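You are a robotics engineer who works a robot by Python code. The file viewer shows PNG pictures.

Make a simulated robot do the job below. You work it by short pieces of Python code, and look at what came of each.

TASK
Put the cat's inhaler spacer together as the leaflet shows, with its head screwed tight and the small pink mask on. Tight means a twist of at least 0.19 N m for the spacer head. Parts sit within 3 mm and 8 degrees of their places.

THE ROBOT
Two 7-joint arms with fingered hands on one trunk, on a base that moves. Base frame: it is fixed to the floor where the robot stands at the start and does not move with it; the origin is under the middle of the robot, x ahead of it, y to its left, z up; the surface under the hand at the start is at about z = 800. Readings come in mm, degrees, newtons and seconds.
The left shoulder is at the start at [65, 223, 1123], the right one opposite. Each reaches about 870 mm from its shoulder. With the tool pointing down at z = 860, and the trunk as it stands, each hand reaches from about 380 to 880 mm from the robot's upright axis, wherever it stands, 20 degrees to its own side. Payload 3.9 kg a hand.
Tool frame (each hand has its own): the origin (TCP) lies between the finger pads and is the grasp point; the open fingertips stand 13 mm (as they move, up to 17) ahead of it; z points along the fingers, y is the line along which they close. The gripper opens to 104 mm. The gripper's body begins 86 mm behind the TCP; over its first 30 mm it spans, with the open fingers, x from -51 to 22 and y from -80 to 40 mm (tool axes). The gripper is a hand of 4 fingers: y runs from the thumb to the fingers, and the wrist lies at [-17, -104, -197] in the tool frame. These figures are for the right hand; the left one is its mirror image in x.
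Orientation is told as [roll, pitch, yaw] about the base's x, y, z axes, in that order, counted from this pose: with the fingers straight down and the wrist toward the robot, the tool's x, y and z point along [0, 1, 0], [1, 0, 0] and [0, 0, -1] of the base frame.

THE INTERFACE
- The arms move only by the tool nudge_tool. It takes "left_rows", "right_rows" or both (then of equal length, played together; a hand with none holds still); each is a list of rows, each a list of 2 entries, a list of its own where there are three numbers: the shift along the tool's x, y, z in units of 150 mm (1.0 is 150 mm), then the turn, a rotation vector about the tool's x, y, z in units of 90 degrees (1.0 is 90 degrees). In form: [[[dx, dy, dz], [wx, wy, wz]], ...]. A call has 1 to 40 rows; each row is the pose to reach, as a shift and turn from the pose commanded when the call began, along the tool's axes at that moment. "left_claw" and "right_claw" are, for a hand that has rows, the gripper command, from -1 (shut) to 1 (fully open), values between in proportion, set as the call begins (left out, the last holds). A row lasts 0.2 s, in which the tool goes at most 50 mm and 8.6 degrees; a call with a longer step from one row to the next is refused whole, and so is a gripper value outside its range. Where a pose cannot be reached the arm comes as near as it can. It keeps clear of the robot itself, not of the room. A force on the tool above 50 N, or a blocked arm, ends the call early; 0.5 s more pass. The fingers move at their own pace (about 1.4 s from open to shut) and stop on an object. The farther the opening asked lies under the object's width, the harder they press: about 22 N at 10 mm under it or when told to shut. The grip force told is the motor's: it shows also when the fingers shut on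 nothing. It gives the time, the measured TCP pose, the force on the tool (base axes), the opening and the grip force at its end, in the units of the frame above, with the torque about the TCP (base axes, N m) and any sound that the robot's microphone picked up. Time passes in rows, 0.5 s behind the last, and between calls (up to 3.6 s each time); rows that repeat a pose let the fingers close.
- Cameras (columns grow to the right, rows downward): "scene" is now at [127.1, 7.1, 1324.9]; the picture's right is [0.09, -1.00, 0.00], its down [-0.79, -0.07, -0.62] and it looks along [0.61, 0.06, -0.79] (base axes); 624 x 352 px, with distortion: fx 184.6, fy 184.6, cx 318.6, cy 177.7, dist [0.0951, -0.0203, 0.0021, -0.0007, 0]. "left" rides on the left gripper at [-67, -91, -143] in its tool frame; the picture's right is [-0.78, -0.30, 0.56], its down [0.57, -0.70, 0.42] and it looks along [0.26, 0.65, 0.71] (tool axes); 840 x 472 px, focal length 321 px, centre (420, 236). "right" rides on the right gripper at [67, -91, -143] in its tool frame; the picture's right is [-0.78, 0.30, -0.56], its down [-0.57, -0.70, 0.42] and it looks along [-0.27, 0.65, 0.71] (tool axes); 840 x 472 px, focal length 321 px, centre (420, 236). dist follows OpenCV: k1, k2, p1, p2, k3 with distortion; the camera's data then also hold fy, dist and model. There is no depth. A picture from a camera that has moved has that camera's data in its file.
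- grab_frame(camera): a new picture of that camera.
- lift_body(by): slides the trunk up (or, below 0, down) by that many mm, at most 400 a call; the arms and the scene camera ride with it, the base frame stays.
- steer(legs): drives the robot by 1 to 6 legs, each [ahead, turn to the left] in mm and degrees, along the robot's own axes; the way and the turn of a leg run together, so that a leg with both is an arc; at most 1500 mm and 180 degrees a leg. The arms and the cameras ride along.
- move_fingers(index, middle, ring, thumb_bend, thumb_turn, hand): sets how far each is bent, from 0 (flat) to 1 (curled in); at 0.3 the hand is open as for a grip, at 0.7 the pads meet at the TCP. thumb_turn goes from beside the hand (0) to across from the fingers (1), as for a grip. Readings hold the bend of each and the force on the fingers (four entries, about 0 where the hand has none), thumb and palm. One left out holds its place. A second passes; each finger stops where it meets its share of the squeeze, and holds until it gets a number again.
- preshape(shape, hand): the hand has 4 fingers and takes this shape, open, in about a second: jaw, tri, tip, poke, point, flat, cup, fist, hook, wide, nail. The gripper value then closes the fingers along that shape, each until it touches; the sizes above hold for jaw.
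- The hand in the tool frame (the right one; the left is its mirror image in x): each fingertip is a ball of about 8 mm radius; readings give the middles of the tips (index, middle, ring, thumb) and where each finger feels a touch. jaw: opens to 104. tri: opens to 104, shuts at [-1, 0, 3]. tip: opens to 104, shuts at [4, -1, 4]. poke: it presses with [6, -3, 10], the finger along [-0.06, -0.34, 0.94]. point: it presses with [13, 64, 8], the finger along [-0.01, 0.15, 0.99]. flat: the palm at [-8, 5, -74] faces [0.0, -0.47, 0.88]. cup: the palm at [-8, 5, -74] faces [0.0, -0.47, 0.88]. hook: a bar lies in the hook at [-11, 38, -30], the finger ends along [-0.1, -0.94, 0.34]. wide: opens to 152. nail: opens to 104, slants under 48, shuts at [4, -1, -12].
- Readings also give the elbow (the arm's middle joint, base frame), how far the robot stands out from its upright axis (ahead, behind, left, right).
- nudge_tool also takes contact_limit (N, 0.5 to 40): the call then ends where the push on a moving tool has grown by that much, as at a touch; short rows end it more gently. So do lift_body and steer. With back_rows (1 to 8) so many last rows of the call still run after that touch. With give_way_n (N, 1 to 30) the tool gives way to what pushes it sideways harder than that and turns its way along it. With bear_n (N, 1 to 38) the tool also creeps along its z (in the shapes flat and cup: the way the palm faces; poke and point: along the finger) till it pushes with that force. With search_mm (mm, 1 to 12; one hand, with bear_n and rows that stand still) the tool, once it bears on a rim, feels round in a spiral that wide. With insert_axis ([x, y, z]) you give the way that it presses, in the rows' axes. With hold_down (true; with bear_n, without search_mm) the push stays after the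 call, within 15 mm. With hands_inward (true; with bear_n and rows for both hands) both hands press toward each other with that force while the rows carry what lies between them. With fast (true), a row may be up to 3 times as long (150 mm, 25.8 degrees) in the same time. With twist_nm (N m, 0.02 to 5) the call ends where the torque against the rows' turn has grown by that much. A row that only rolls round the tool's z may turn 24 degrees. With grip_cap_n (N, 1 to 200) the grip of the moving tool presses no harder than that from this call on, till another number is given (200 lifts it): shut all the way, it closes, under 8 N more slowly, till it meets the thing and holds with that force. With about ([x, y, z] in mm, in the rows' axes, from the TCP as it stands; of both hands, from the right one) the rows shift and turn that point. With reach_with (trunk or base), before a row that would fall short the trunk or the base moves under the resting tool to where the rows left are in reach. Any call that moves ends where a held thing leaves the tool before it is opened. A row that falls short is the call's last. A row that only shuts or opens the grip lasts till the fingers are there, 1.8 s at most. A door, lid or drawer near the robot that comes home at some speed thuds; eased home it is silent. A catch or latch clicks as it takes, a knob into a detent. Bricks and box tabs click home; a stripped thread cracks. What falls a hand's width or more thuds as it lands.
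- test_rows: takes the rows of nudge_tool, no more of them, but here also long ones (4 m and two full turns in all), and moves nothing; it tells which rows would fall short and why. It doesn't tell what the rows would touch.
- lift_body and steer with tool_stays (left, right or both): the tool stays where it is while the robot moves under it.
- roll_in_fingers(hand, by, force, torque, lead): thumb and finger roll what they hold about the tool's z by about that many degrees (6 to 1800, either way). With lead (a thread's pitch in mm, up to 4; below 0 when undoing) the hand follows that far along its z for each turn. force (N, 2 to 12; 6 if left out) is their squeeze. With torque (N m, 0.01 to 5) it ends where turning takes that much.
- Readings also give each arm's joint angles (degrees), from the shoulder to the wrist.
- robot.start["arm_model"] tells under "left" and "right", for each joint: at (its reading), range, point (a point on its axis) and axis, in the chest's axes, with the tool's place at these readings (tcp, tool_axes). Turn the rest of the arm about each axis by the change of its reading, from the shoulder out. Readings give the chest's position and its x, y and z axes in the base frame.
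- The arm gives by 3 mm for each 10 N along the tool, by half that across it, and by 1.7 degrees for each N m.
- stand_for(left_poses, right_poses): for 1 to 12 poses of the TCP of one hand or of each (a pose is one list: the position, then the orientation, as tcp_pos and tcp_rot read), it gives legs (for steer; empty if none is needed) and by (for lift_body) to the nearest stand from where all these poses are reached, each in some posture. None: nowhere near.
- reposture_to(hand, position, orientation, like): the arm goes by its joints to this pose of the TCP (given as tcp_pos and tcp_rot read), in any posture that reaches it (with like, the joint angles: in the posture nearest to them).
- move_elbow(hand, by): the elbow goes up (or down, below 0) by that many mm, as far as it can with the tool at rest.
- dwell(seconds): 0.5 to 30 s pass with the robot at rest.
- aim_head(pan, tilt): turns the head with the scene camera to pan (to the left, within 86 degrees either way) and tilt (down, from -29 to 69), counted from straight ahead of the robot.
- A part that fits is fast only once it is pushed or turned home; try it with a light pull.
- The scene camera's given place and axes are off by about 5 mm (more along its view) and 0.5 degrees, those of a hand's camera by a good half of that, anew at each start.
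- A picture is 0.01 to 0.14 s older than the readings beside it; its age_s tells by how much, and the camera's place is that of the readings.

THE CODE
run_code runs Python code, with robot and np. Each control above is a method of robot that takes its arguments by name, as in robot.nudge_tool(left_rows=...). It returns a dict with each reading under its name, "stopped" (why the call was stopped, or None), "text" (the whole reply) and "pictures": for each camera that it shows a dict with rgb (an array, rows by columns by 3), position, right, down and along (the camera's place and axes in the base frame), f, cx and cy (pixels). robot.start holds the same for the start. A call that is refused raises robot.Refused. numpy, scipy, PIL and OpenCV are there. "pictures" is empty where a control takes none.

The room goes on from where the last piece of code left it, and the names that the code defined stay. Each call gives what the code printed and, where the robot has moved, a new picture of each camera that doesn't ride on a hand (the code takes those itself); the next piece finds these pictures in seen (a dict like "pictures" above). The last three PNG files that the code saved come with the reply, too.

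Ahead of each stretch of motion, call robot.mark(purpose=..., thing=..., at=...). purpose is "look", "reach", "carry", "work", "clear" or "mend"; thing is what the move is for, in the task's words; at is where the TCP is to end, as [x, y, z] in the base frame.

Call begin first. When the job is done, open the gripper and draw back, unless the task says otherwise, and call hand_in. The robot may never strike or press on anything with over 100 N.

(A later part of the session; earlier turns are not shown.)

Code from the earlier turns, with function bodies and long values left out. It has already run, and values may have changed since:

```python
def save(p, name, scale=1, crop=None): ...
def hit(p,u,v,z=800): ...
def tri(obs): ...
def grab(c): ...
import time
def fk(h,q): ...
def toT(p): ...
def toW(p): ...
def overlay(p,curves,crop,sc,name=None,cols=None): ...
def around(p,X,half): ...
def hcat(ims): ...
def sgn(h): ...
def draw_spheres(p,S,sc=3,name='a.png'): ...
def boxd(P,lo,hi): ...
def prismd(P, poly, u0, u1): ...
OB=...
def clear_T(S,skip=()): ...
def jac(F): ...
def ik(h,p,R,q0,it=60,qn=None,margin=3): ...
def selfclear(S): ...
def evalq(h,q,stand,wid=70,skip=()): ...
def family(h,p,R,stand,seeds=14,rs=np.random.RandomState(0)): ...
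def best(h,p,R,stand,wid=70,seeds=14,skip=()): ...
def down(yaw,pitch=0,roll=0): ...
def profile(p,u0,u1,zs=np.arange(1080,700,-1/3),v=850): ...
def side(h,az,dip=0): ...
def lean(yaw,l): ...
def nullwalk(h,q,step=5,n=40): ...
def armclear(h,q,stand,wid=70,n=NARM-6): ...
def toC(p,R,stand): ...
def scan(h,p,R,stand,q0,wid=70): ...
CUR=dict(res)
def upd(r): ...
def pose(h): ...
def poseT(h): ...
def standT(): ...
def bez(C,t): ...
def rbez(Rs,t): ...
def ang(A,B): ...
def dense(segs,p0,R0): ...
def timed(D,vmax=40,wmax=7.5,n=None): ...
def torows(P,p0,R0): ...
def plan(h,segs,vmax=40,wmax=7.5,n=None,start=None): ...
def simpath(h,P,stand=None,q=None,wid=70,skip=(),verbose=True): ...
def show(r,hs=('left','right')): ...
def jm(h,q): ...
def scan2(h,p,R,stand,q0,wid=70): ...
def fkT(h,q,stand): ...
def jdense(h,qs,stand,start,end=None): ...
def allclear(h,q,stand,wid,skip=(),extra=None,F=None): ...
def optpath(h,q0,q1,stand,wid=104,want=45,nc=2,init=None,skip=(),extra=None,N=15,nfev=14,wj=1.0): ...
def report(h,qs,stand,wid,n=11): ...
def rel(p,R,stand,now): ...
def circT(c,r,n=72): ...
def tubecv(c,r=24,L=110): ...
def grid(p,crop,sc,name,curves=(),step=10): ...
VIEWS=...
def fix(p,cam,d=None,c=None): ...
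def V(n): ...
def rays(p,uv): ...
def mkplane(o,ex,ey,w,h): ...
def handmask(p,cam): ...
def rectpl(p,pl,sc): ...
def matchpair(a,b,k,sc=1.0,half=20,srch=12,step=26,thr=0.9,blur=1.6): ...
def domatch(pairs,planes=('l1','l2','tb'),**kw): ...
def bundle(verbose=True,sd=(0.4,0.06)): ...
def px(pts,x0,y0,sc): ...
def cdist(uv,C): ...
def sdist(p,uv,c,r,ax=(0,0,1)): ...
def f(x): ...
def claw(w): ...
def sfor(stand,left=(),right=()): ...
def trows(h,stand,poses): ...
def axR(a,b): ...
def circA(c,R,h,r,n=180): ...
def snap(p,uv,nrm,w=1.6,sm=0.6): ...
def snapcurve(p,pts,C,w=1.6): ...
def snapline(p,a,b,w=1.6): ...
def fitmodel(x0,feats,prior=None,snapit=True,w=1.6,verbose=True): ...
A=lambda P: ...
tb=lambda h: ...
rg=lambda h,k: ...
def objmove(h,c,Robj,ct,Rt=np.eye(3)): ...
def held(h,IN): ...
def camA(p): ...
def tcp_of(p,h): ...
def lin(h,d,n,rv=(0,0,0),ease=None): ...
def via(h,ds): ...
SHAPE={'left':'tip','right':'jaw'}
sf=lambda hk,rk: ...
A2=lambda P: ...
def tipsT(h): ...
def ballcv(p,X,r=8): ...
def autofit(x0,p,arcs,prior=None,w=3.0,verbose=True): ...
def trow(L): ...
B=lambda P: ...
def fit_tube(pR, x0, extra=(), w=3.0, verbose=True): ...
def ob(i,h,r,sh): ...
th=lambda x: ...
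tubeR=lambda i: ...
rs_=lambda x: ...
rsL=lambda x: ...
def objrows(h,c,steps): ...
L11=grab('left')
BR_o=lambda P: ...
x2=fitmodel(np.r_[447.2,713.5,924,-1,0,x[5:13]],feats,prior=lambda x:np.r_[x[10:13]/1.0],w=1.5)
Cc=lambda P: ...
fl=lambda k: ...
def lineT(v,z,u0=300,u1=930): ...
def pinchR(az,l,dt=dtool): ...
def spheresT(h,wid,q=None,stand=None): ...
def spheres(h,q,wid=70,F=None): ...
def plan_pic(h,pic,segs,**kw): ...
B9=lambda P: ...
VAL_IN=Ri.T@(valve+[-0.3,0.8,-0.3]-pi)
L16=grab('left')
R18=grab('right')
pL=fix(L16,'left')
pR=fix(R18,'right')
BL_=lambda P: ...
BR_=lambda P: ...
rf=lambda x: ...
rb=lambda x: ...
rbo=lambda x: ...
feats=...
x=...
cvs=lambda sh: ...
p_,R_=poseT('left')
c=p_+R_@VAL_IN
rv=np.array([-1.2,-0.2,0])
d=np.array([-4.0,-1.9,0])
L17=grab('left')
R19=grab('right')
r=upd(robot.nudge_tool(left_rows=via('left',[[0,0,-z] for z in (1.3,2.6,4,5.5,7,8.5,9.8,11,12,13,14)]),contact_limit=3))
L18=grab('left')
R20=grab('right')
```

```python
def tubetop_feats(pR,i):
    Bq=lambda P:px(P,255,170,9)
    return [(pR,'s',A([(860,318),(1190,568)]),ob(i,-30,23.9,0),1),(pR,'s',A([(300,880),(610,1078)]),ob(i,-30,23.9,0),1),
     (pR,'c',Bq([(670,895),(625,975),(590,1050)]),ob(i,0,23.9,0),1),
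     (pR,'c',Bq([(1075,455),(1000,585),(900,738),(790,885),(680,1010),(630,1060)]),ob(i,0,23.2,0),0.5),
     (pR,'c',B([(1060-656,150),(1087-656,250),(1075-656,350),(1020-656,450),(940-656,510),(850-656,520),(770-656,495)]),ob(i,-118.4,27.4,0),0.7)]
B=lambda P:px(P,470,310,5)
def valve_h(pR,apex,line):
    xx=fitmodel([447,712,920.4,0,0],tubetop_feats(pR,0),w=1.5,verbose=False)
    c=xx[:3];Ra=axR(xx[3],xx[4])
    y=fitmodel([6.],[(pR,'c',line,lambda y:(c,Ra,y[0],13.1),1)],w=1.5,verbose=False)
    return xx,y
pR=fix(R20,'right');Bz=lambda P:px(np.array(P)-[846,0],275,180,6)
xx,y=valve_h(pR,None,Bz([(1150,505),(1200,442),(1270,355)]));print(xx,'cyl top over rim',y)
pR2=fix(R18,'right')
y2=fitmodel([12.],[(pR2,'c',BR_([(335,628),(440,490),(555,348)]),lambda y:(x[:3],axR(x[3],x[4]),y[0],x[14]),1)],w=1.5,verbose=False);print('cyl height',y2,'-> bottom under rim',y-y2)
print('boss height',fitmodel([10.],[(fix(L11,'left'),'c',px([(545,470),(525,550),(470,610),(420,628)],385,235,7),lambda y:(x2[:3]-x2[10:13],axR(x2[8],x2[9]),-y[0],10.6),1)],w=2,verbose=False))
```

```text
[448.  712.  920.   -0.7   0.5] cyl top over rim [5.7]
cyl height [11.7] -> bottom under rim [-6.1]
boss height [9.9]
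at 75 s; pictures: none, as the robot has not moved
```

```python
S6=grab('scene');VIEWS['S6']=(S6,'scene')
def headcv(c):
    c=np.array(c,float);return [circT(c+[0,0,h],r_,48) for h,r_ in((0,28),(19,28),(32,24.5),(52,8.5))]
def maskcv(c):
    c=np.array(c,float);return [circT(c+[0,0,h],r_,48) for h,r_ in((0,13.5),(48,23.5))]
hd0=np.array([747,205,801.]);mk0=np.array([778,351,801.])
a=hcat([grid(V('R1'),(305,240,370,305),9,None,headcv(hd0)),grid(V('R1'),(280,180,345,245),9,None,maskcv(mk0)),grid(V('L6'),(405,0,480,65),9,None,maskcv(mk0))])
b=hcat([overlay(V('S0'),headcv(hd0),around(V('S0'),toW(hd0+[0,0,25]),16),18),overlay(V('S1'),maskcv(mk0),around(V('S1'),toW(mk0+[0,0,25]),16),18),overlay(V('S6'),maskcv(mk0),around(V('S6'),toW(mk0+[0,0,25]),16),18)])
save(a,'a.png');save(b,'b.png')
```

```text
at 75 s; pictures: a.png, b.png
```

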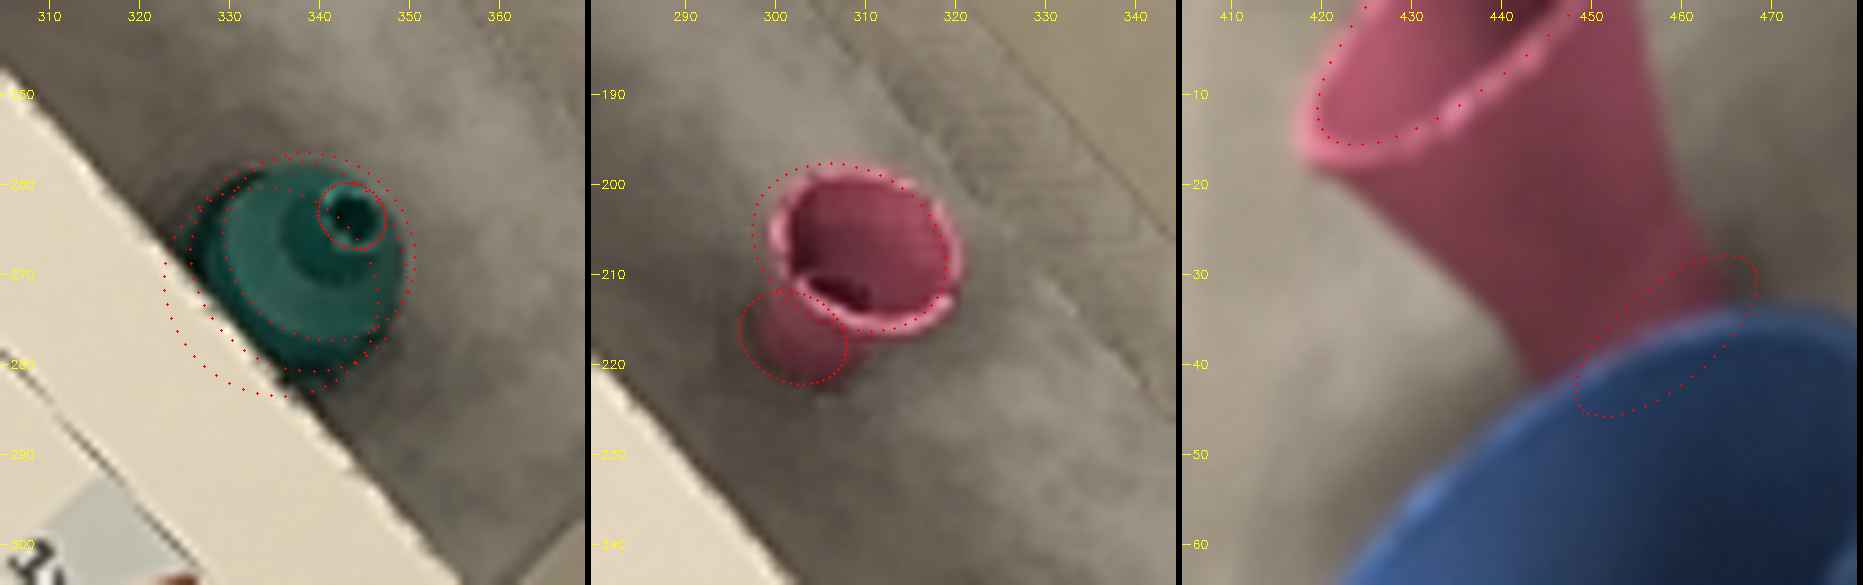

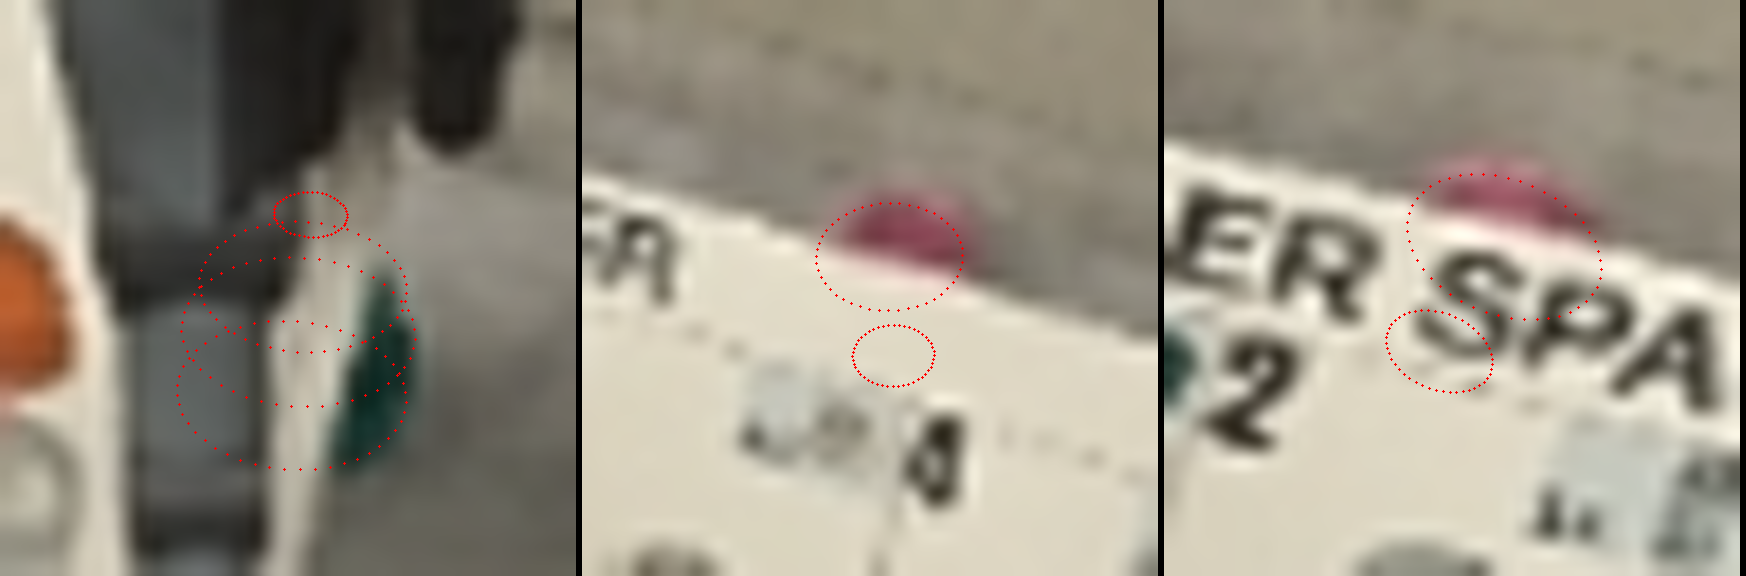

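```python
print('l1TL',toT(tri([(V('S1'),751/3,432/3),(V('L1'),1014/2,321/2),(V('R1'),279/2,127/2),(V('R6'),573/2,358/2),(V('S5'),1097/3,431/3)])[0]))
print('l1TR',toT(tri([(V('S1'),1020/3,511/3),(V('L1'),1606/2,51/2),(V('R1'),713/2,611/2),(V('S3'),1410/3,454/3)])[0]))
print('l2TL',toT(tri([(V('R0'),899/1.5,219/1.5),(V('R1'),879/2,503/2),(V('R2'),373/2,606/2),(V('S3'),1585/3,390/3),(V('S5'),1626/3,402/3)])[0]))
print('l1 base back',toT(hit(V('L6'),1256/2,257/2,802)),toT(hit(V('R7'),1290/2,267/2,802)))
OB['leaf2']=lambda P:prismd(P,np.array([[636,800],[828,800],[782,1071],[774,1071.]]),-312,111)
OB['leaf1']=lambda P:prismd(P,np.array([[438,800],[632,800],[593,1070],[586,1070.]]),143,564)
OB.pop('rhand',None);OB['tube']=lambda P:boxd(P,[420,685,800],[475,740,942])
OB['blue']=lambda P:boxd(P,[700,462,800],[780,542,872])
SHAPE['right']='tri'
hd0=np.array([747,204,801.]);mk0=np.array([781,347,801.])
stA=standT();stB=(130,548,15,stA[3])
for yaw in (-45,-55,-65,-75):
    for tgt,z,w in ((hd0,16,72),(mk0,42,66)):
        q,e_=ik('right',*toC(tgt+[0,0,z],down(yaw),stB),[60,50,-100,65,-130,60,-55]);m=evalq('right',q,stB,w)
        print(yaw,np.round(q),{k:round(v) for k,v in m.items() if v<60})
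```

```text
l1TL [ 591.2  562.3 1065.1]
l1TR [ 592.1  142.2 1062.4]
l2TL [ 778.4  106.9 1065.4]
l1 base back [633.2 562.6 802. ] [633.8 562.1 802. ]
-45 [  57.   67. -105.   71. -134.   42.  -65.] {'leaf1': 11, 'leaf2': 35, 'rail': 47}
-45 [  64.   54. -101.   69. -130.   57.  -65.] {'leaf1': 49, 'wall': 36, 'rail': 15}
-55 [  57.   65. -103.   68. -129.   48.  -61.] {'leaf1': 25, 'leaf2': 33, 'rail': 52}
-55 [  63.   51.  -99.   65. -126.   62.  -61.] {'wall': 41, 'rail': 20}
-65 [  56.   63. -100.   64. -124.   54.  -58.] {'leaf1': 41, 'leaf2': 30, 'rail': 56}
-65 [  62.   48.  -97.   59. -122.   67.  -57.] {'wall': 43, 'rail': 26, 'blue': 56}
-75 [  55.   60.  -98.   60. -120.   59.  -56.] {'leaf1': 50, 'leaf2': 29, 'wall': 57, 'rail': 36}
-75 [  62.   45.  -95.   53. -119.   72.  -53.] {'wall': 23, 'rail': 16, 'blue': 53}
at 75 s; pictures: none, as the robot has not moved
```

```python
OB['leaf2']=lambda P:prismd(P,np.array([[636,800],[828,800],[783,1069],[775,1069.]]),-312,111)
OB['leaf1']=lambda P:prismd(P,np.array([[438,800],[634,800],[596,1068],[587,1068.]]),141,564)
def relto(p,R,sFrom,sTo): return rel(p,R,sFrom,sTo)
Rh=down(-72);hovB=np.array([735,225,1130.])
hovA=relto(hovB,Rh,stB,stA);print(hovA[0])
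pr,Rr_=poseT('right');q0=np.array(CUR['right_joint angles'])
p1=pr-Rr_[:,2]*55+[0,0,25]
q1,e_=ik('right',*toC(p1,Rr_,stA),q0);print(q1,evalq('right',q1,stA,80))
qh,e_=ik('right',*toC(hovB,Rh,stB),[70,60,-80,100,-130,70,-55]);print(qh,e_)
t0=time.time()
qs=optpath('right',q1,qh,stA,wid=90,want=55,nc=3,N=19)
report('right',qs,stA,90);print(time.time()-t0)
Dd=dense([([p1],[Rr_])],pr,Rr_)+jdense('right',qs,stA,(p1,Rr_),hovA)[1:]
PR=timed(Dd,45,7.8);print(len(PR))
Q=simpath('right',PR,stA,wid=90,verbose=2)
print(robot.test_rows(right_rows=torows(PR,pr,Rr_))['text'])
gh=hd0+[0,0,16]
Q2=simpath('right',timed(dense([([gh+[0,0,150],gh],[Rh])],hovB,Rh),40),stB,Q[-1],72,verbose=2)
```

```text
[ 548.8   76.6 1130. ]
[   2.    16.9  -60.2   69.6 -129.6  -40.9 -122.7] {'leaf1': np.float64(27.965674958146252), 'leaf2': np.float64(454.2946299263754), 'wall': np.float64(382.537148800518), 'rail': np.float64(361.537148800518), 'table': np.float64(46.75467514942284), 'absorber': np.float64(287.7641082600638), 'tray': np.float64(107.89415300114753), 'blue': np.float64(226.57396818078254), 'tube': np.float64(23.228913164642048), 'self': np.float64(26.616946491254055)}
[  73.3   95.5  -80.1   99.5 -113.5   89.8  -70.6] 0.026266599611635896
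0.0 [433. 664. 900.] [   2   17  -60   70 -130  -41 -123] [('self', 27), ('tube', 28)]
0.1 [395. 602. 952.] [  16   42  -81   91 -110  -43 -112] [('leaf1', 43), ('self', 48)]
0.2 [386. 525. 968.] [  34   64  -98  107  -99  -36 -104] [('leaf1', 56), ('self', 74)]
0.3 [405. 452. 992.] [  53   82 -111  119  -93  -23  -97] [('leaf1', 54), ('self', 133)]
0.4 [ 428.  400. 1024.] [  69   95 -118  126  -90   -7  -91] [('leaf1', 54), ('absorber', 170)]
0.5 [ 446.  358. 1051.] [  81  105 -120  128  -89   12  -86] [('leaf1', 56), ('absorber', 162)]
0.6 [ 462.  310. 1070.] [  88  110 -117  127  -89   30  -81] [('leaf1', 55), ('absorber', 140)]
0.7 [ 479.  250. 1085.] [  89  111 -110  122  -90   48  -77] [('leaf1', 54), ('absorber', 102)]
0.8 [ 497.  188. 1102.] [  85  108 -100  115  -93   64  -74] [('leaf1', 55), ('absorber', 87)]
0.9 [ 519.  131. 1117.] [  79  103  -89  107 -100   78  -71] [('leaf1', 76), ('absorber', 108)]
1.0 [ 549.   77. 1130.] [  73   95  -80   99 -113   90  -71] [('leaf1', 67), ('absorber', 134)]
20.115477085113525
22
0 [446. 697. 884.] [   6    9  -60   59 -131  -43 -121]  [('self', 5), ('tube', 11)]
2 [417. 640. 931.] [   2   26  -63   80 -128  -39 -114]  [('leaf1', 33), ('tube', 48)]
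4 [389. 584. 957.] [   6   46  -67   97 -125  -31 -101]  [('self', 44), ('leaf1', 49)]
6 [388. 515. 970.] [  11   66  -69  111 -119  -19  -91]  [('leaf1', 56), ('self', 82)]
8 [408. 444. 997.] [  19   85  -68  121 -112   -5  -83]  [('leaf1', 54), ('self', 140)]
10 [ 436.  383. 1036.] [ 43 101 -85 128 -91   6 -88]  [('leaf1', 55), ('absorber', 173)]
12 [ 458.  324. 1065.] [ 51 109 -81 128 -87  26 -82]  [('leaf1', 55), ('absorber', 148)]
14 [ 477.  258. 1083.] [ 55 111 -76 123 -87  46 -78]  [('leaf1', 54), ('absorber', 105)]
16 [ 496.  190. 1101.] [ 59 108 -73 116 -92  64 -74]  [('leaf1', 55), ('absorber', 87)]
18 [ 520.  128. 1118.] [  62  102  -71  107 -102   80  -72]  [('leaf1', 78), ('absorber', 109)]
20 [ 544.   84. 1128.] [  65   96  -71  100 -113   90  -71]  [('leaf1', 69), ('absorber', 130)]
21 [ 549.   77. 1130.] [  66   95  -71   99 -115   91  -71]  [('leaf1', 67), ('absorber', 134)]
every row is in reach
right fingertips at the last pose, as now bent (base frame): [[552.0, -113.0, 1128.0], [532.0, -109.0, 1127.0], [511.0, -106.0, 1131.0], [555.0, -59.0, 1128.0]]
0 [ 736.  223. 1112.] [  64   94  -72   99 -116   90  -70]  [('wall', 73), ('leaf2', 77)]
2 [ 741.  215. 1038.] [  59   89  -75   94 -120   82  -66]  [('leaf2', 46), ('wall', 69)]
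4 [744. 209. 964.] [  54   81  -78   87 -124   76  -63]  [('leaf2', 34), ('wall', 65)]
6 [746. 205. 889.] [  50   72  -81   76 -128   69  -61]  [('leaf2', 30), ('leaf1', 62)]
8 [747. 204. 828.] [  46   63  -82   65 -130   64  -60]  [('leaf2', 29), ('leaf1', 43)]
9 [747. 204. 817.] [  46   62  -82   62 -130   63  -60]  [('leaf2', 29), ('leaf1', 36)]
at 75 s; pictures: scene
```

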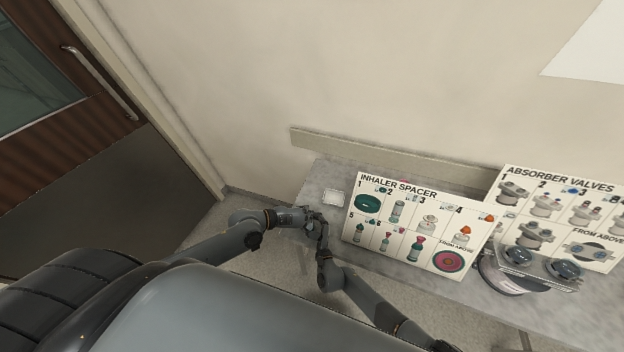

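```python
tubeB=np.array([448,712,801.])
Rl=side('left',-75)
preLB=np.array([405,895,950.]);preLA=relto(preLB,Rl,stB,stA);print(preLA[0])
pl,Rl0=poseT('left');ql=np.array(CUR['left_joint angles'])
pl1=pl+[-8,4,28];ql1,e_=ik('left',*toC(pl1,Rl0,stA),ql)
qpl,e_=ik('left',*toC(preLB,Rl,stB),[-15,35,-11,84,125,-70,-33]);print(ql1,qpl,e_)
qsl=optpath('left',ql1,qpl,stA,wid=60,want=45,nc=2,N=13)
report('left',qsl,stA,60)
DL=jdense('left',qsl,stA,(pl1,Rl0),preLA)
PLf=timed(DL,42,7.5);print(len(PLf))
QL=simpath('left',PLf,stA,ql1,60,verbose=2)
print(robot.test_rows(left_rows=torows([(pl1,Rl0)]+PLf,pl,Rl0))['text'])
gl=tubeB+[0,0,66]+Rl[:,2]*3
QL2=simpath('left',timed(dense([([gl-Rl[:,2]*70,gl],[Rl])],preLB,Rl),30),stB,QL[-1],90,verbose=2)
```

```text
[389.7 806.3 950. ]
[-31.9  53.2 -19.7 136.6  58.8 -18.6 -82.9] [-25.5  37.6   4.1  90.4 140.5 -66.1 -23.5] 0.03421480554496733
0.0 [436. 716. 965.] [-32  53 -20 137  59 -19 -83] [('tube', 12), ('self', 101)]
0.1 [439. 738. 975.] [-33  55 -11 136  79 -22 -82] [('tube', 29), ('self', 136)]
0.2 [438. 752. 982.] [-33  55  -4 134  94 -27 -80] [('tube', 41), ('self', 158)]
0.3 [437. 762. 986.] [-32  54   0 130 106 -33 -75] [('tube', 47), ('self', 168)]
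0.4 [433. 771. 986.] [-31  52   3 125 114 -40 -69] [('tube', 51), ('self', 182)]
0.5 [427. 779. 983.] [-29  49   5 119 120 -46 -62] [('tube', 55), ('self', 197)]
0.6 [419. 784. 977.] [-28  46   5 112 125 -53 -55] [('tube', 54), ('table', 192)]
0.7 [410. 787. 969.] [-26  43   5 106 129 -58 -47] [('tube', 50), ('table', 172)]
0.8 [400. 789. 960.] [-25  41   5 100 132 -63 -39] [('tube', 45), ('table', 148)]
0.9 [393. 794. 953.] [-25  39   4  95 136 -65 -31] [('tube', 46), ('table', 127)]
1.0 [390. 806. 950.] [-26  38   4  90 141 -66 -24] [('tube', 59), ('table', 114)]
21
0 [437. 723. 968.] [-32  55 -18 137  64 -18 -81]  [('tube', 18), ('self', 111)]
2 [439. 743. 978.] [-31  64 -12 136  88 -16 -80]  [('tube', 34), ('self', 151)]
4 [438. 757. 984.] [-32  63  -4 132 107 -23 -81]  [('tube', 44), ('self', 162)]
6 [435. 767. 986.] [-31  60   0 127 118 -31 -77]  [('tube', 49), ('self', 175)]
8 [430. 775. 985.] [-30  58   2 121 126 -38 -71]  [('tube', 53), ('self', 189)]
10 [423. 782. 981.] [-28  56   1 114 133 -44 -65]  [('tube', 56), ('table', 202)]
12 [415. 786. 973.] [-26  55   0 108 139 -50 -58]  [('tube', 52), ('table', 183)]
14 [405. 788. 965.] [-24  53  -3 101 144 -54 -51]  [('tube', 47), ('table', 162)]
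16 [397. 791. 957.] [-23  51  -5  95 149 -58 -44]  [('tube', 45), ('table', 138)]
18 [391. 799. 951.] [-23  50  -6  90 153 -61 -36]  [('tube', 51), ('table', 119)]
20 [390. 806. 950.] [-23  49  -6  88 156 -62 -33]  [('tube', 59), ('table', 114)]
every row is in reach
left fingertips at the last pose, as now bent (base frame): [[625.0, 647.0, 956.0], [624.0, 708.0, 937.0], [624.0, 716.0, 918.0], [594.0, 657.0, 947.0]]
0 [407. 884. 942.] [-23  47  -8  88 155 -61 -34]  [('tube', 136), ('table', 163)]
2 [418. 837. 912.] [-21  42 -12  87 152 -58 -37]  [('tube', 90), ('table', 107)]
4 [429. 787. 887.] [-19  37 -17  85 149 -55 -40]  [('tube', 45), ('table', 53)]
6 [442. 735. 870.] [-17  31 -21  84 147 -51 -43]  [('tube', 12), ('table', 16)]
8 [449. 709. 867.] [-17  29 -22  84 146 -48 -44]  [('tube', -9), ('table', 13)]
at 75 s; pictures: scene
```

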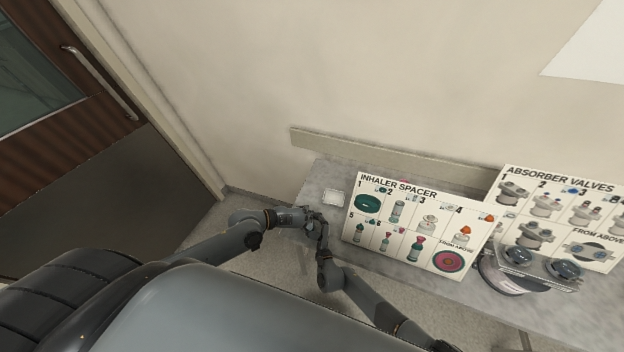

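```python
robot.mark(purpose='clear',thing='orange valve',at=toW(pl1).tolist())
r=upd(robot.nudge_tool(left_rows=via('left',[[0,0,0],[0,0,0.5],[0,0,4],[-2,1,14],[-6,3,24],[-8,4,28]]),left_claw=claw(40)));show(r)
L19=grab('left');R21=grab('right')
pR=fix(R21,'right')
save(hcat([grid(fix(L19,'left'),(430,240,570,360),6,None),grid(pR,(275,180,400,315),6,None)]),'a.png')
```

```text
t 77.6 stopped None stand [  39.4  535.8    1.1 1347.9]
left T [437.9 717.4 963.6] rpyT [ 47.1 -11.5 -85.7] F [-1.  -0.4 -0.6] M [0.01, -0.02, -0.03] w 40.9 g 0.0 ff [0.0, 0.1, 0.0, 0.0, 0.0, 0.0] q [-31.5, 53.4, -20.1, 136.3, 58.6, -18.3, -82.7]
right T [452.8 716.  874.7] rpyT [ 89.5  -1.6 -20.7] F [0.5 0.4 1.3] M [0.05, -0.01, 0.01] w 33.2 g 21.9 ff [11.1, 7.2, 1.9, 0.0, 20.3, 0.0] q [8.4, 5.0, -60.4, 51.7, -132.6, -44.4, -118.7]
  > right_touch: [[9.0, 18.9, 3.0], [-11.5, 18.4, 2.3], [-31.6, 19.7, -1.8], [0.4, -26.0, 0.8]]
  > left joints allow a turn about the tool's z of: [220.0, -90.0]
at 78 s; pictures: scene, a.png
```

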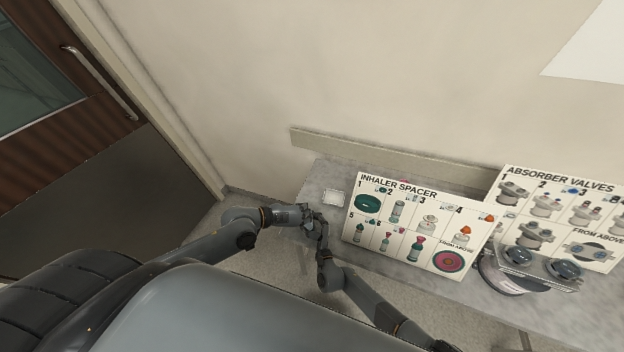

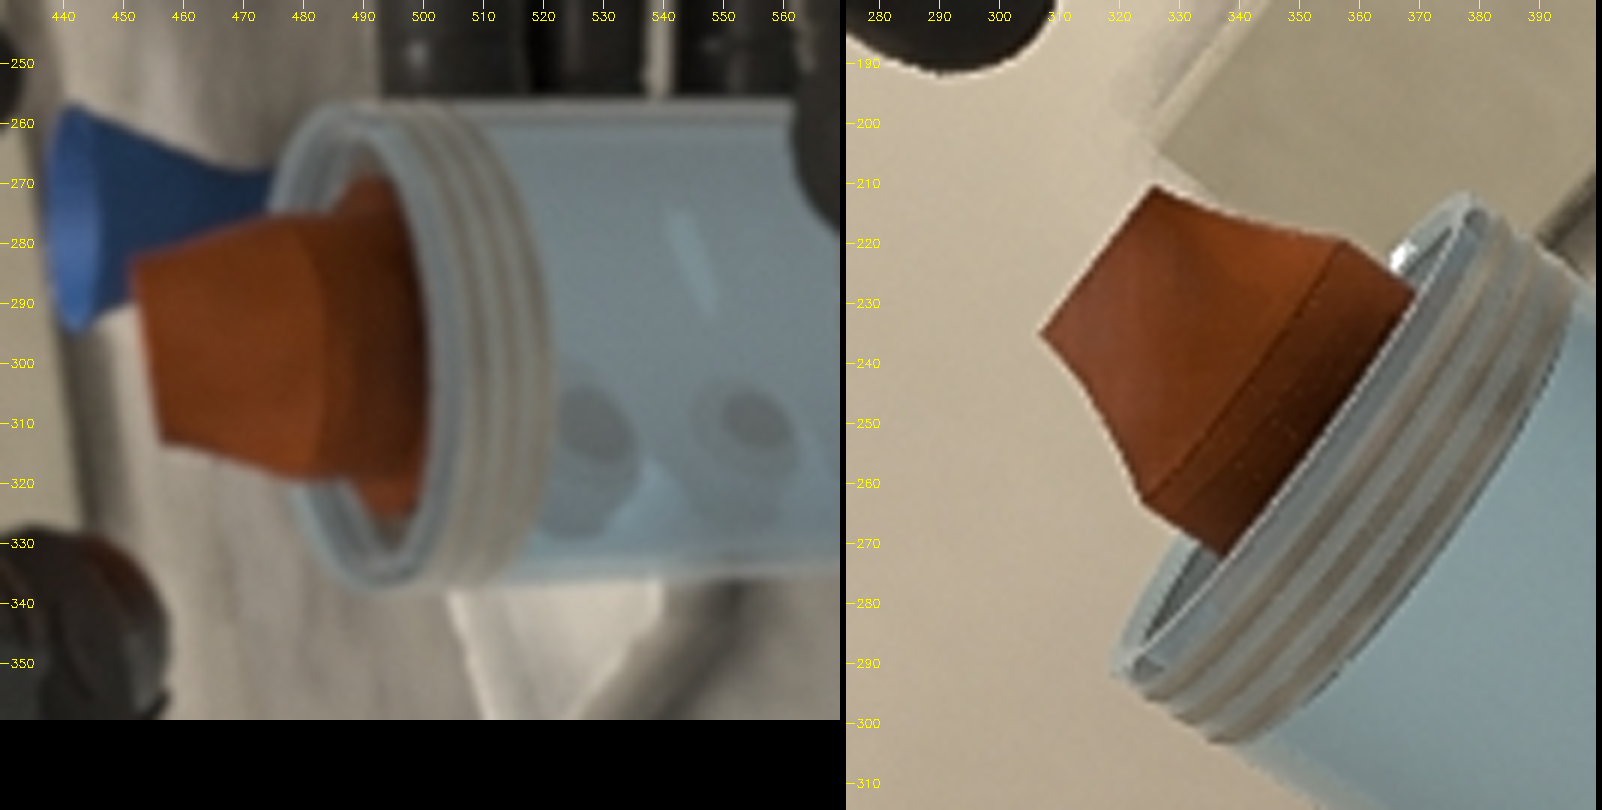

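```python
pr,Rr_=poseT('right');pl,Rl0=poseT('left')
PRr=[(pr,Rr_)]*4+timed(dense([([pr-Rr_[:,2]*30+[0,0,6],p1],[Rr_])],pr,Rr_)+jdense('right',qs,stA,(p1,Rr_),hovA)[1:],45,7.8)
PLl=timed(jdense('left',qsl,stA,(pl,Rl0),preLA),42,7.5,n=len(PRr))
SHAPE['right']='jaw'
QR=simpath('right',PRr,stA,wid=88,verbose=False);QL=simpath('left',PLl,stA,wid=40,verbose=False)
def armdist(ql,qr,stand,wl=60,wr=88):
    a=spheresT('left',wl,ql,stand);b=spheresT('right',wr,qr,stand)
    return (np.linalg.norm(a[:,None,:3]-b[None,:,:3],axis=2)-a[:,None,3]-b[None,:,3]).min()
print([round(armdist(a,b,stA,40)) for a,b in zip(QL,QR)]);print([round(evalq('right',q,stA,88)['leaf1']) for q in QR])
rowsR=torows(PRr,pr,Rr_);rowsL=torows(PLl,pl,Rl0)
t=robot.test_rows(left_rows=rowsL,right_rows=rowsR)['text'];print(t[:60]);assert t.startswith('every')
robot.mark(purpose='reach',thing='spacer head behind the leaflet',at=toW(hd0+[0,0,16]).tolist())
r=upd(robot.nudge_tool(left_rows=rowsL,right_rows=rowsR,right_claw=claw(88)));show(r);print(r['right_elbow'])
L20=grab('left');R22=grab('right');save(L20,'l.png',1.5);save(R22,'r.png',1.5)
```

```text
[64, 74, 83, 87, 96, 99, 105, 123, 151, 185, 223, 264, 299, 325, 324, 324, 324, 324, 323, 323, 323, 323, 323, 323, 323, 323]
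[46, 46, 46, 46, 33, 29, 28, 31, 43, 51, 56, 57, 55, 55, 56, 57, 56, 55, 55, 55, 55, 60, 77, 76, 69, 67]
every row is in reach
left fingertips at the last pose, as n
t 83.6 stopped None stand [  39.7  535.7    1.1 1348.1]
left T [391.  804.6 947.7] rpyT [-90.2   0.    0.8] F [ 0.2 -0.9  0.2] M [-0.02, -0.02, -0.01] w 40.9 g 0.0 ff [0.0, 0.0, 0.1, 0.1, 0.1, 0.0] q [-24.9, 39.7, 1.8, 89.4, 143.7, -65.4, -25.5]
right T [ 548.9   76.3 1132. ] rpyT [  0.    0.1 -86. ] F [-0.3 -0.2  0. ] M [-0.01, -0.04, -0.04] w 87.9 g 0.0 ff [0.0, 0.1, 0.0, 0.0, 0.1, 0.0] q [75.8, 95.6, -82.7, 99.3, -113.0, 89.5, -70.6]
  > left joints allow a turn about the tool's z of: [70.0, -180.0]
  > right joints allow a turn about the tool's z of: [270.0, -80.0]
[226.9, -19.0, 1431.5]
at 84 s; pictures: scene, l.png, r.png
```

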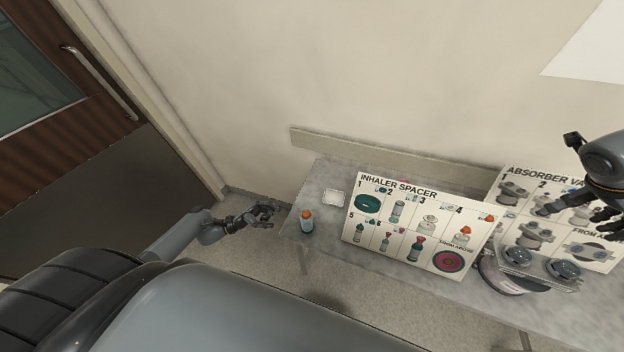

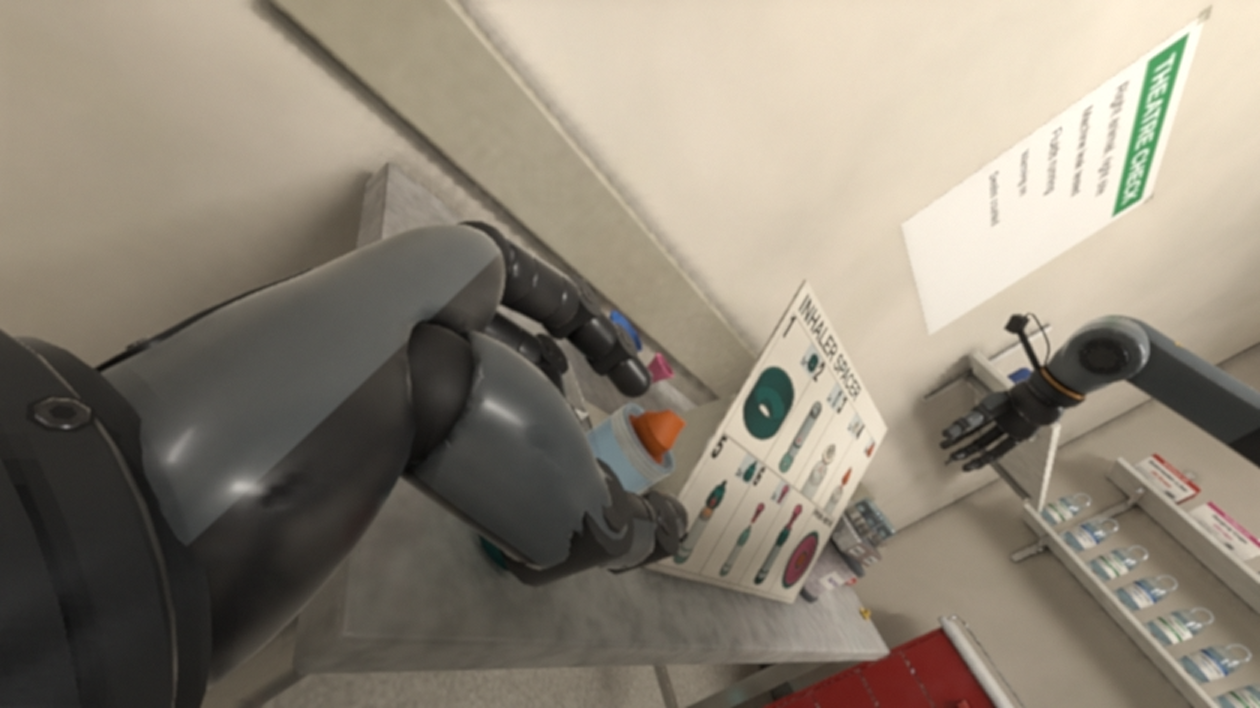

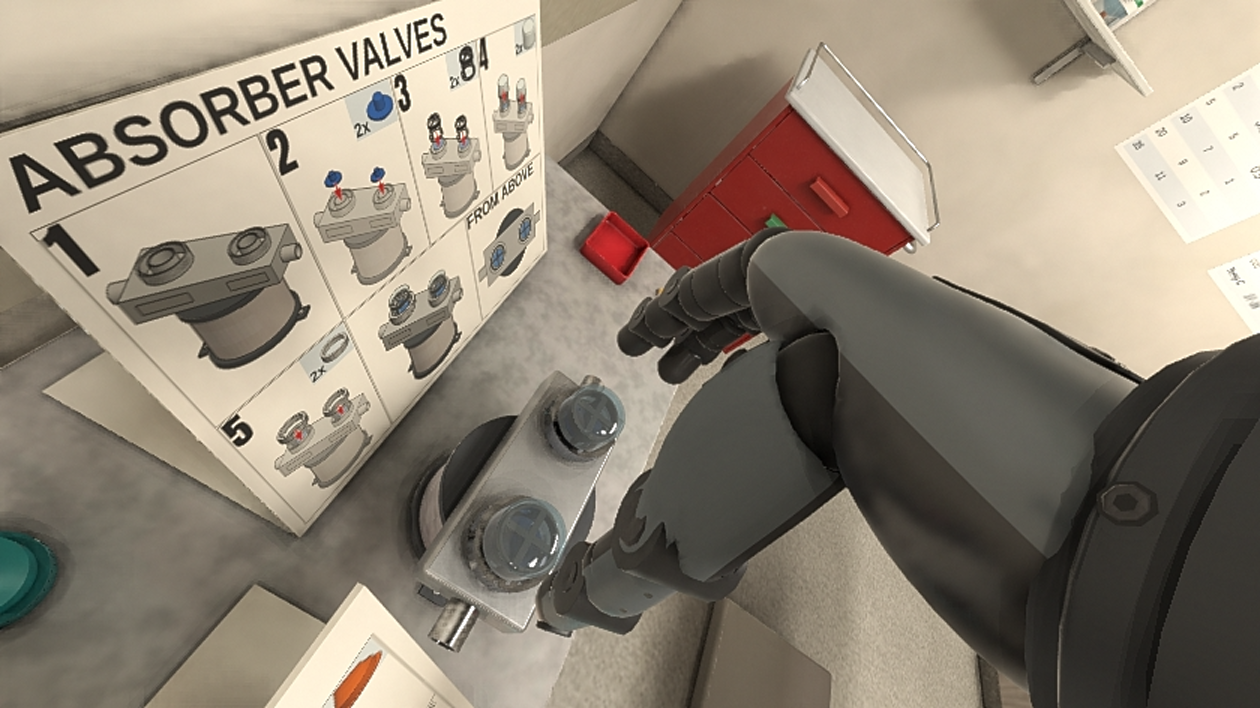

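```python
r=upd(robot.preshape(shape='tri',hand='right'));SHAPE['right']='tri';print(r['right_fingertips'])
r=upd(robot.preshape(shape='jaw',hand='left'));SHAPE['left']='jaw'
r=upd(robot.steer(legs=[[91,13.9]]));show(r);print(r['right_elbow'])
L21=grab('left');R23=grab('right');S7=grab('scene');VIEWS.update(L21=(L21,'left'),R23=(R23,'right'),S7=(S7,'scene'))
_=grid(V('R23'),(0,0,840,472),2,'r.png',headcv(hd0)+maskcv(mk0),step=50);_=grid(V('L21'),(0,0,840,472),1.5,'l.png',tubecv(tubeB,24,119),step=50)
```

```text
[[11.8, 56.9, 3.1], [-11.1, 60.5, 4.2], [-30.1, -7.1, -51.7], [0.1, -59.6, 0.8]]
t 87.3 stopped None stand [ 127.2  548.1   14.9 1347.5]
left T [403.8 893.3 949.7] rpyT [-90.3   0.   15.1] F [ 0.3 -0.5 -1.1] M [0.02, -0.01, 0.01] w 103.8 g 0.0 ff [0.0, 0.0, 0.0, 0.0, 0.0, 0.0] q [-25.3, 39.6, 1.9, 89.8, 143.8, -65.0, -25.4]
right T [ 733.1  225.1 1132.4] rpyT [  0.1  -0.2 -72.1] F [-0.1 -0.1 -0.8] M [-0.01, 0.0, -0.03] w 102.8 g 0.0 ff [0.1, 0.1, 0.1, 0.0, 0.0, 0.0] q [75.7, 95.6, -82.6, 99.3, -113.1, 89.5, -70.6]
[441.6, -10.1, 1427.4]
at 87 s; pictures: scene, r.png, l.png
```

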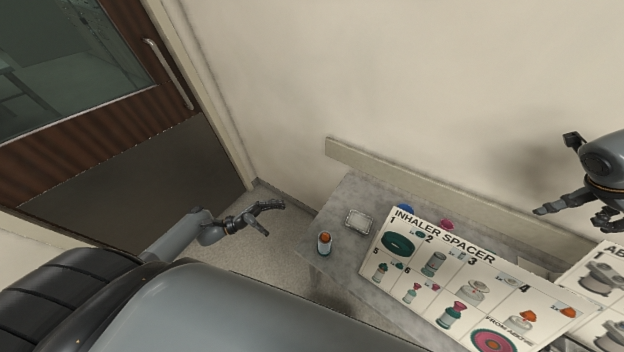

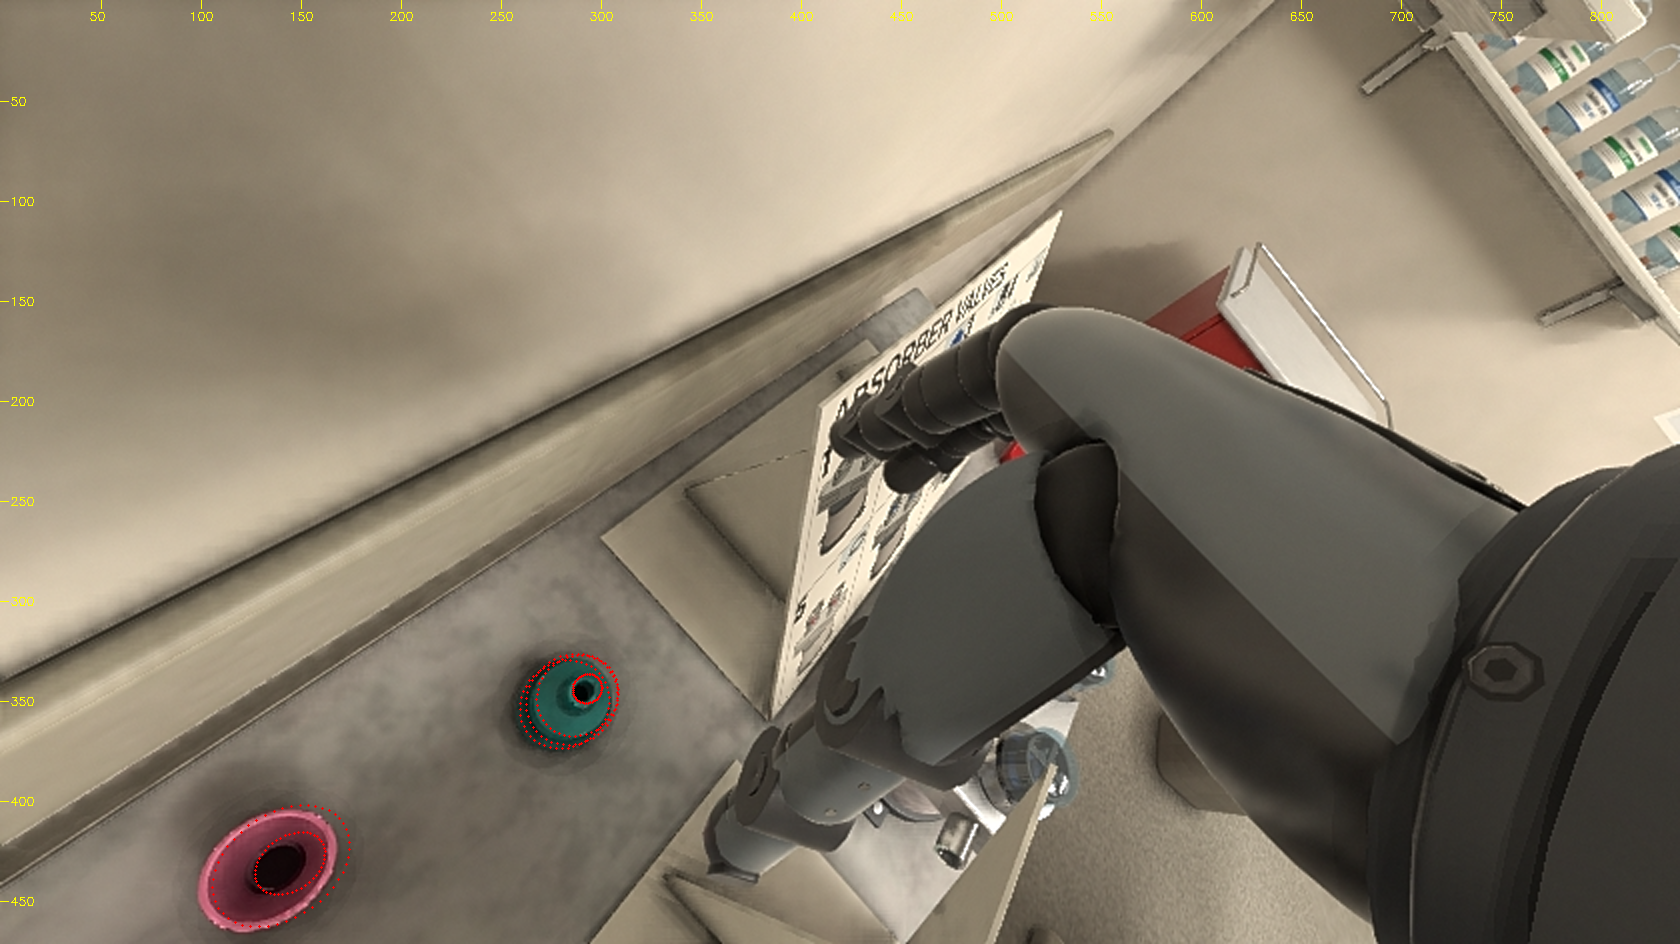

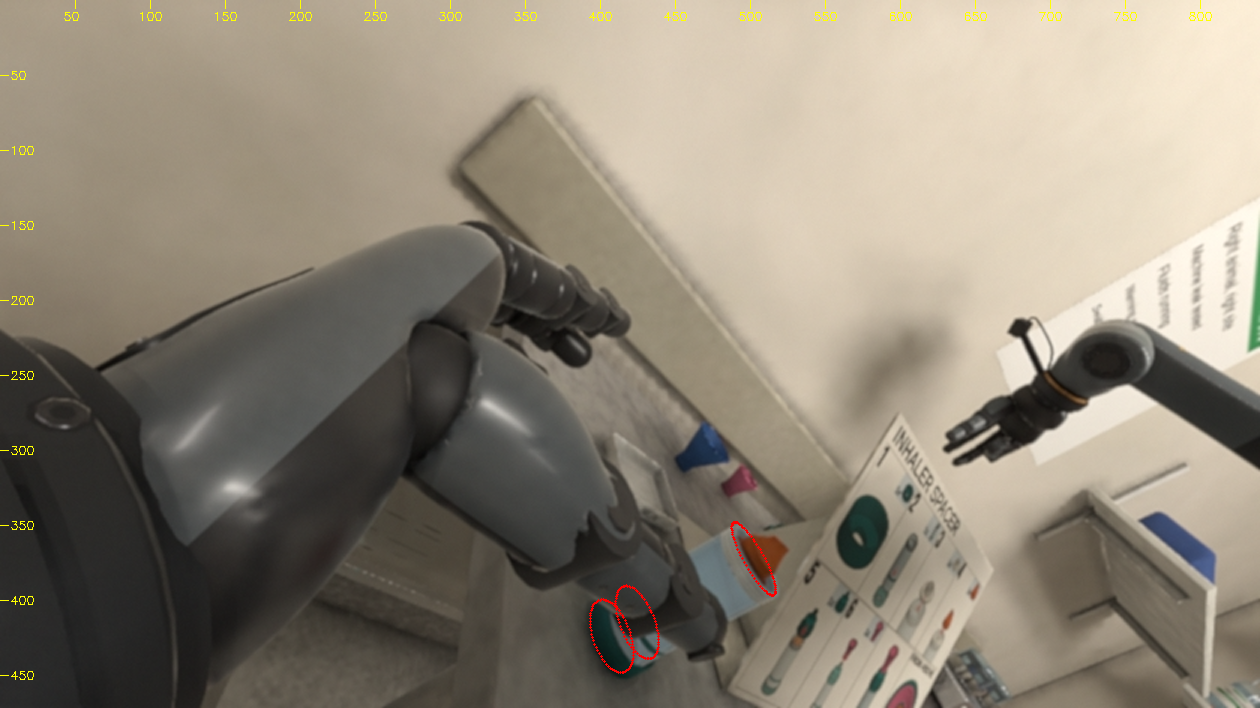

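```python
stB=standT()
hd0=np.array([747.5,205,801.]);gh=hd0+[0,0,16]
gl=tubeB+[0,0,66]+Rl[:,2]*1.0
PR_,rowsR=plan('right',[([gh+[-2,6,190],gh+[-2,4,52]],[Rh])],vmax=36)
PL_,rowsL=plan('left',[([gl-Rl[:,2]*100+[0,0,30],gl-Rl[:,2]*55+[0,0,12]],[Rl])],n=len(rowsR))
Q=simpath('right',PR_+[(gh,Rh)],wid=84,verbose=2);QL=simpath('left',PL_,wid=104,verbose=4)
t=robot.test_rows(left_rows=rowsL,right_rows=rowsR)['text'];assert t.startswith('every'),t
r=upd(robot.nudge_tool(left_rows=rowsL,right_rows=rowsR,right_claw=claw(80),left_claw=claw(84),grip_cap_n=200));show(r);print(r['right_fingertips'])
print({k:round(v) for k,v in evalq('right',np.array(r['right_joint angles']),standT(),80).items()})
L22=grab('left');R24=grab('right');VIEWS.update(L22=(L22,'left'),R24=(R24,'right'))
print(around(V('R24'),toW(hd0+[0,0,22]),65))
_=grid(V('R24'),around(V('R24'),toW(hd0+[0,0,22]),65),9,'a.png',headcv(hd0));_=grid(V('L22'),(300,200,560,450),4,'b.png',tubecv(tubeB,24,119));save(R24,'r.png',1.5)
```

```text
0 [ 735.  223. 1117.] [  75   94  -83   99 -114   88  -69]  [('leaf2', 75), ('wall', 75)]
2 [ 740.  218. 1055.] [  70   90  -86   95 -117   82  -66]  [('leaf2', 47), ('wall', 70)]
4 [743. 213. 992.] [  65   84  -89   89 -119   76  -62]  [('leaf2', 33), ('wall', 67)]
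6 [745. 210. 930.] [  60   77  -90   81 -122   70  -60]  [('leaf2', 30), ('rail', 65)]
8 [745. 209. 878.] [  56   70  -91   73 -124   66  -58]  [('leaf2', 29), ('leaf1', 58)]
10 [748. 205. 817.] [  52   61  -92   61 -125   60  -58]  [('leaf2', 24), ('rail', 41)]
0 [405. 886. 945.] [-25  39   1  90 143 -64 -26]  [('tube', 140), ('table', 166)]
4 [419. 826. 910.] [-23  33  -5  89 139 -60 -30]  [('tube', 83), ('table', 97)]
8 [433. 769. 881.] [-21  27 -10  87 136 -56 -34]  [('tube', 37), ('table', 37)]
9 [434. 764. 879.] [-21  27 -11  87 136 -56 -34]  [('tube', 33), ('table', 33)]
t 89.7 stopped None stand [ 127.7  547.9   15.  1347. ]
left T [435.9 764.5 877.6] rpyT [-90.5   0.   15.3] F [ 0.3 -1.   0.2] M [-0.01, -0.02, 0.03] w 83.6 g 0.1 ff [0.0, 0.0, 0.1, 0.0, 0.1, 0.0] q [-21.8, 24.2, -8.2, 86.5, 132.4, -57.8, -32.8]
right T [745.1 208.5 867.2] rpyT [  0.   -0.1 -72.1] F [-0.1 -0.  -0.7] M [0.0, 0.0, -0.01] w 80.1 g 0.0 ff [0.0, 0.0, 0.0, 0.0, 0.0, 0.0] q [55.4, 69.0, -91.3, 72.2, -124.0, 65.0, -57.7]
  > left joints allow a turn about the tool's z of: [70.0, -200.0]
  > right joints allow a turn about the tool's z of: [70.0, -160.0]
[[11.1, 48.2, 4.0], [-12.1, 47.0, 4.8], [-30.3, -6.6, -54.7], [0.6, -48.6, 3.4]]
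{'leaf1': 55, 'leaf2': 29, 'wall': 65, 'rail': 64, 'table': 115, 'absorber': 139, 'tray': 314, 'blue': 179, 'tube': 410, 'self': 270}
(np.float64(314.8559048219266), np.float64(245.7535615877169), np.float64(444.8559048219266), np.float64(375.7535615877169))
at 90 s; pictures: scene, a.png, b.png, r.png
```

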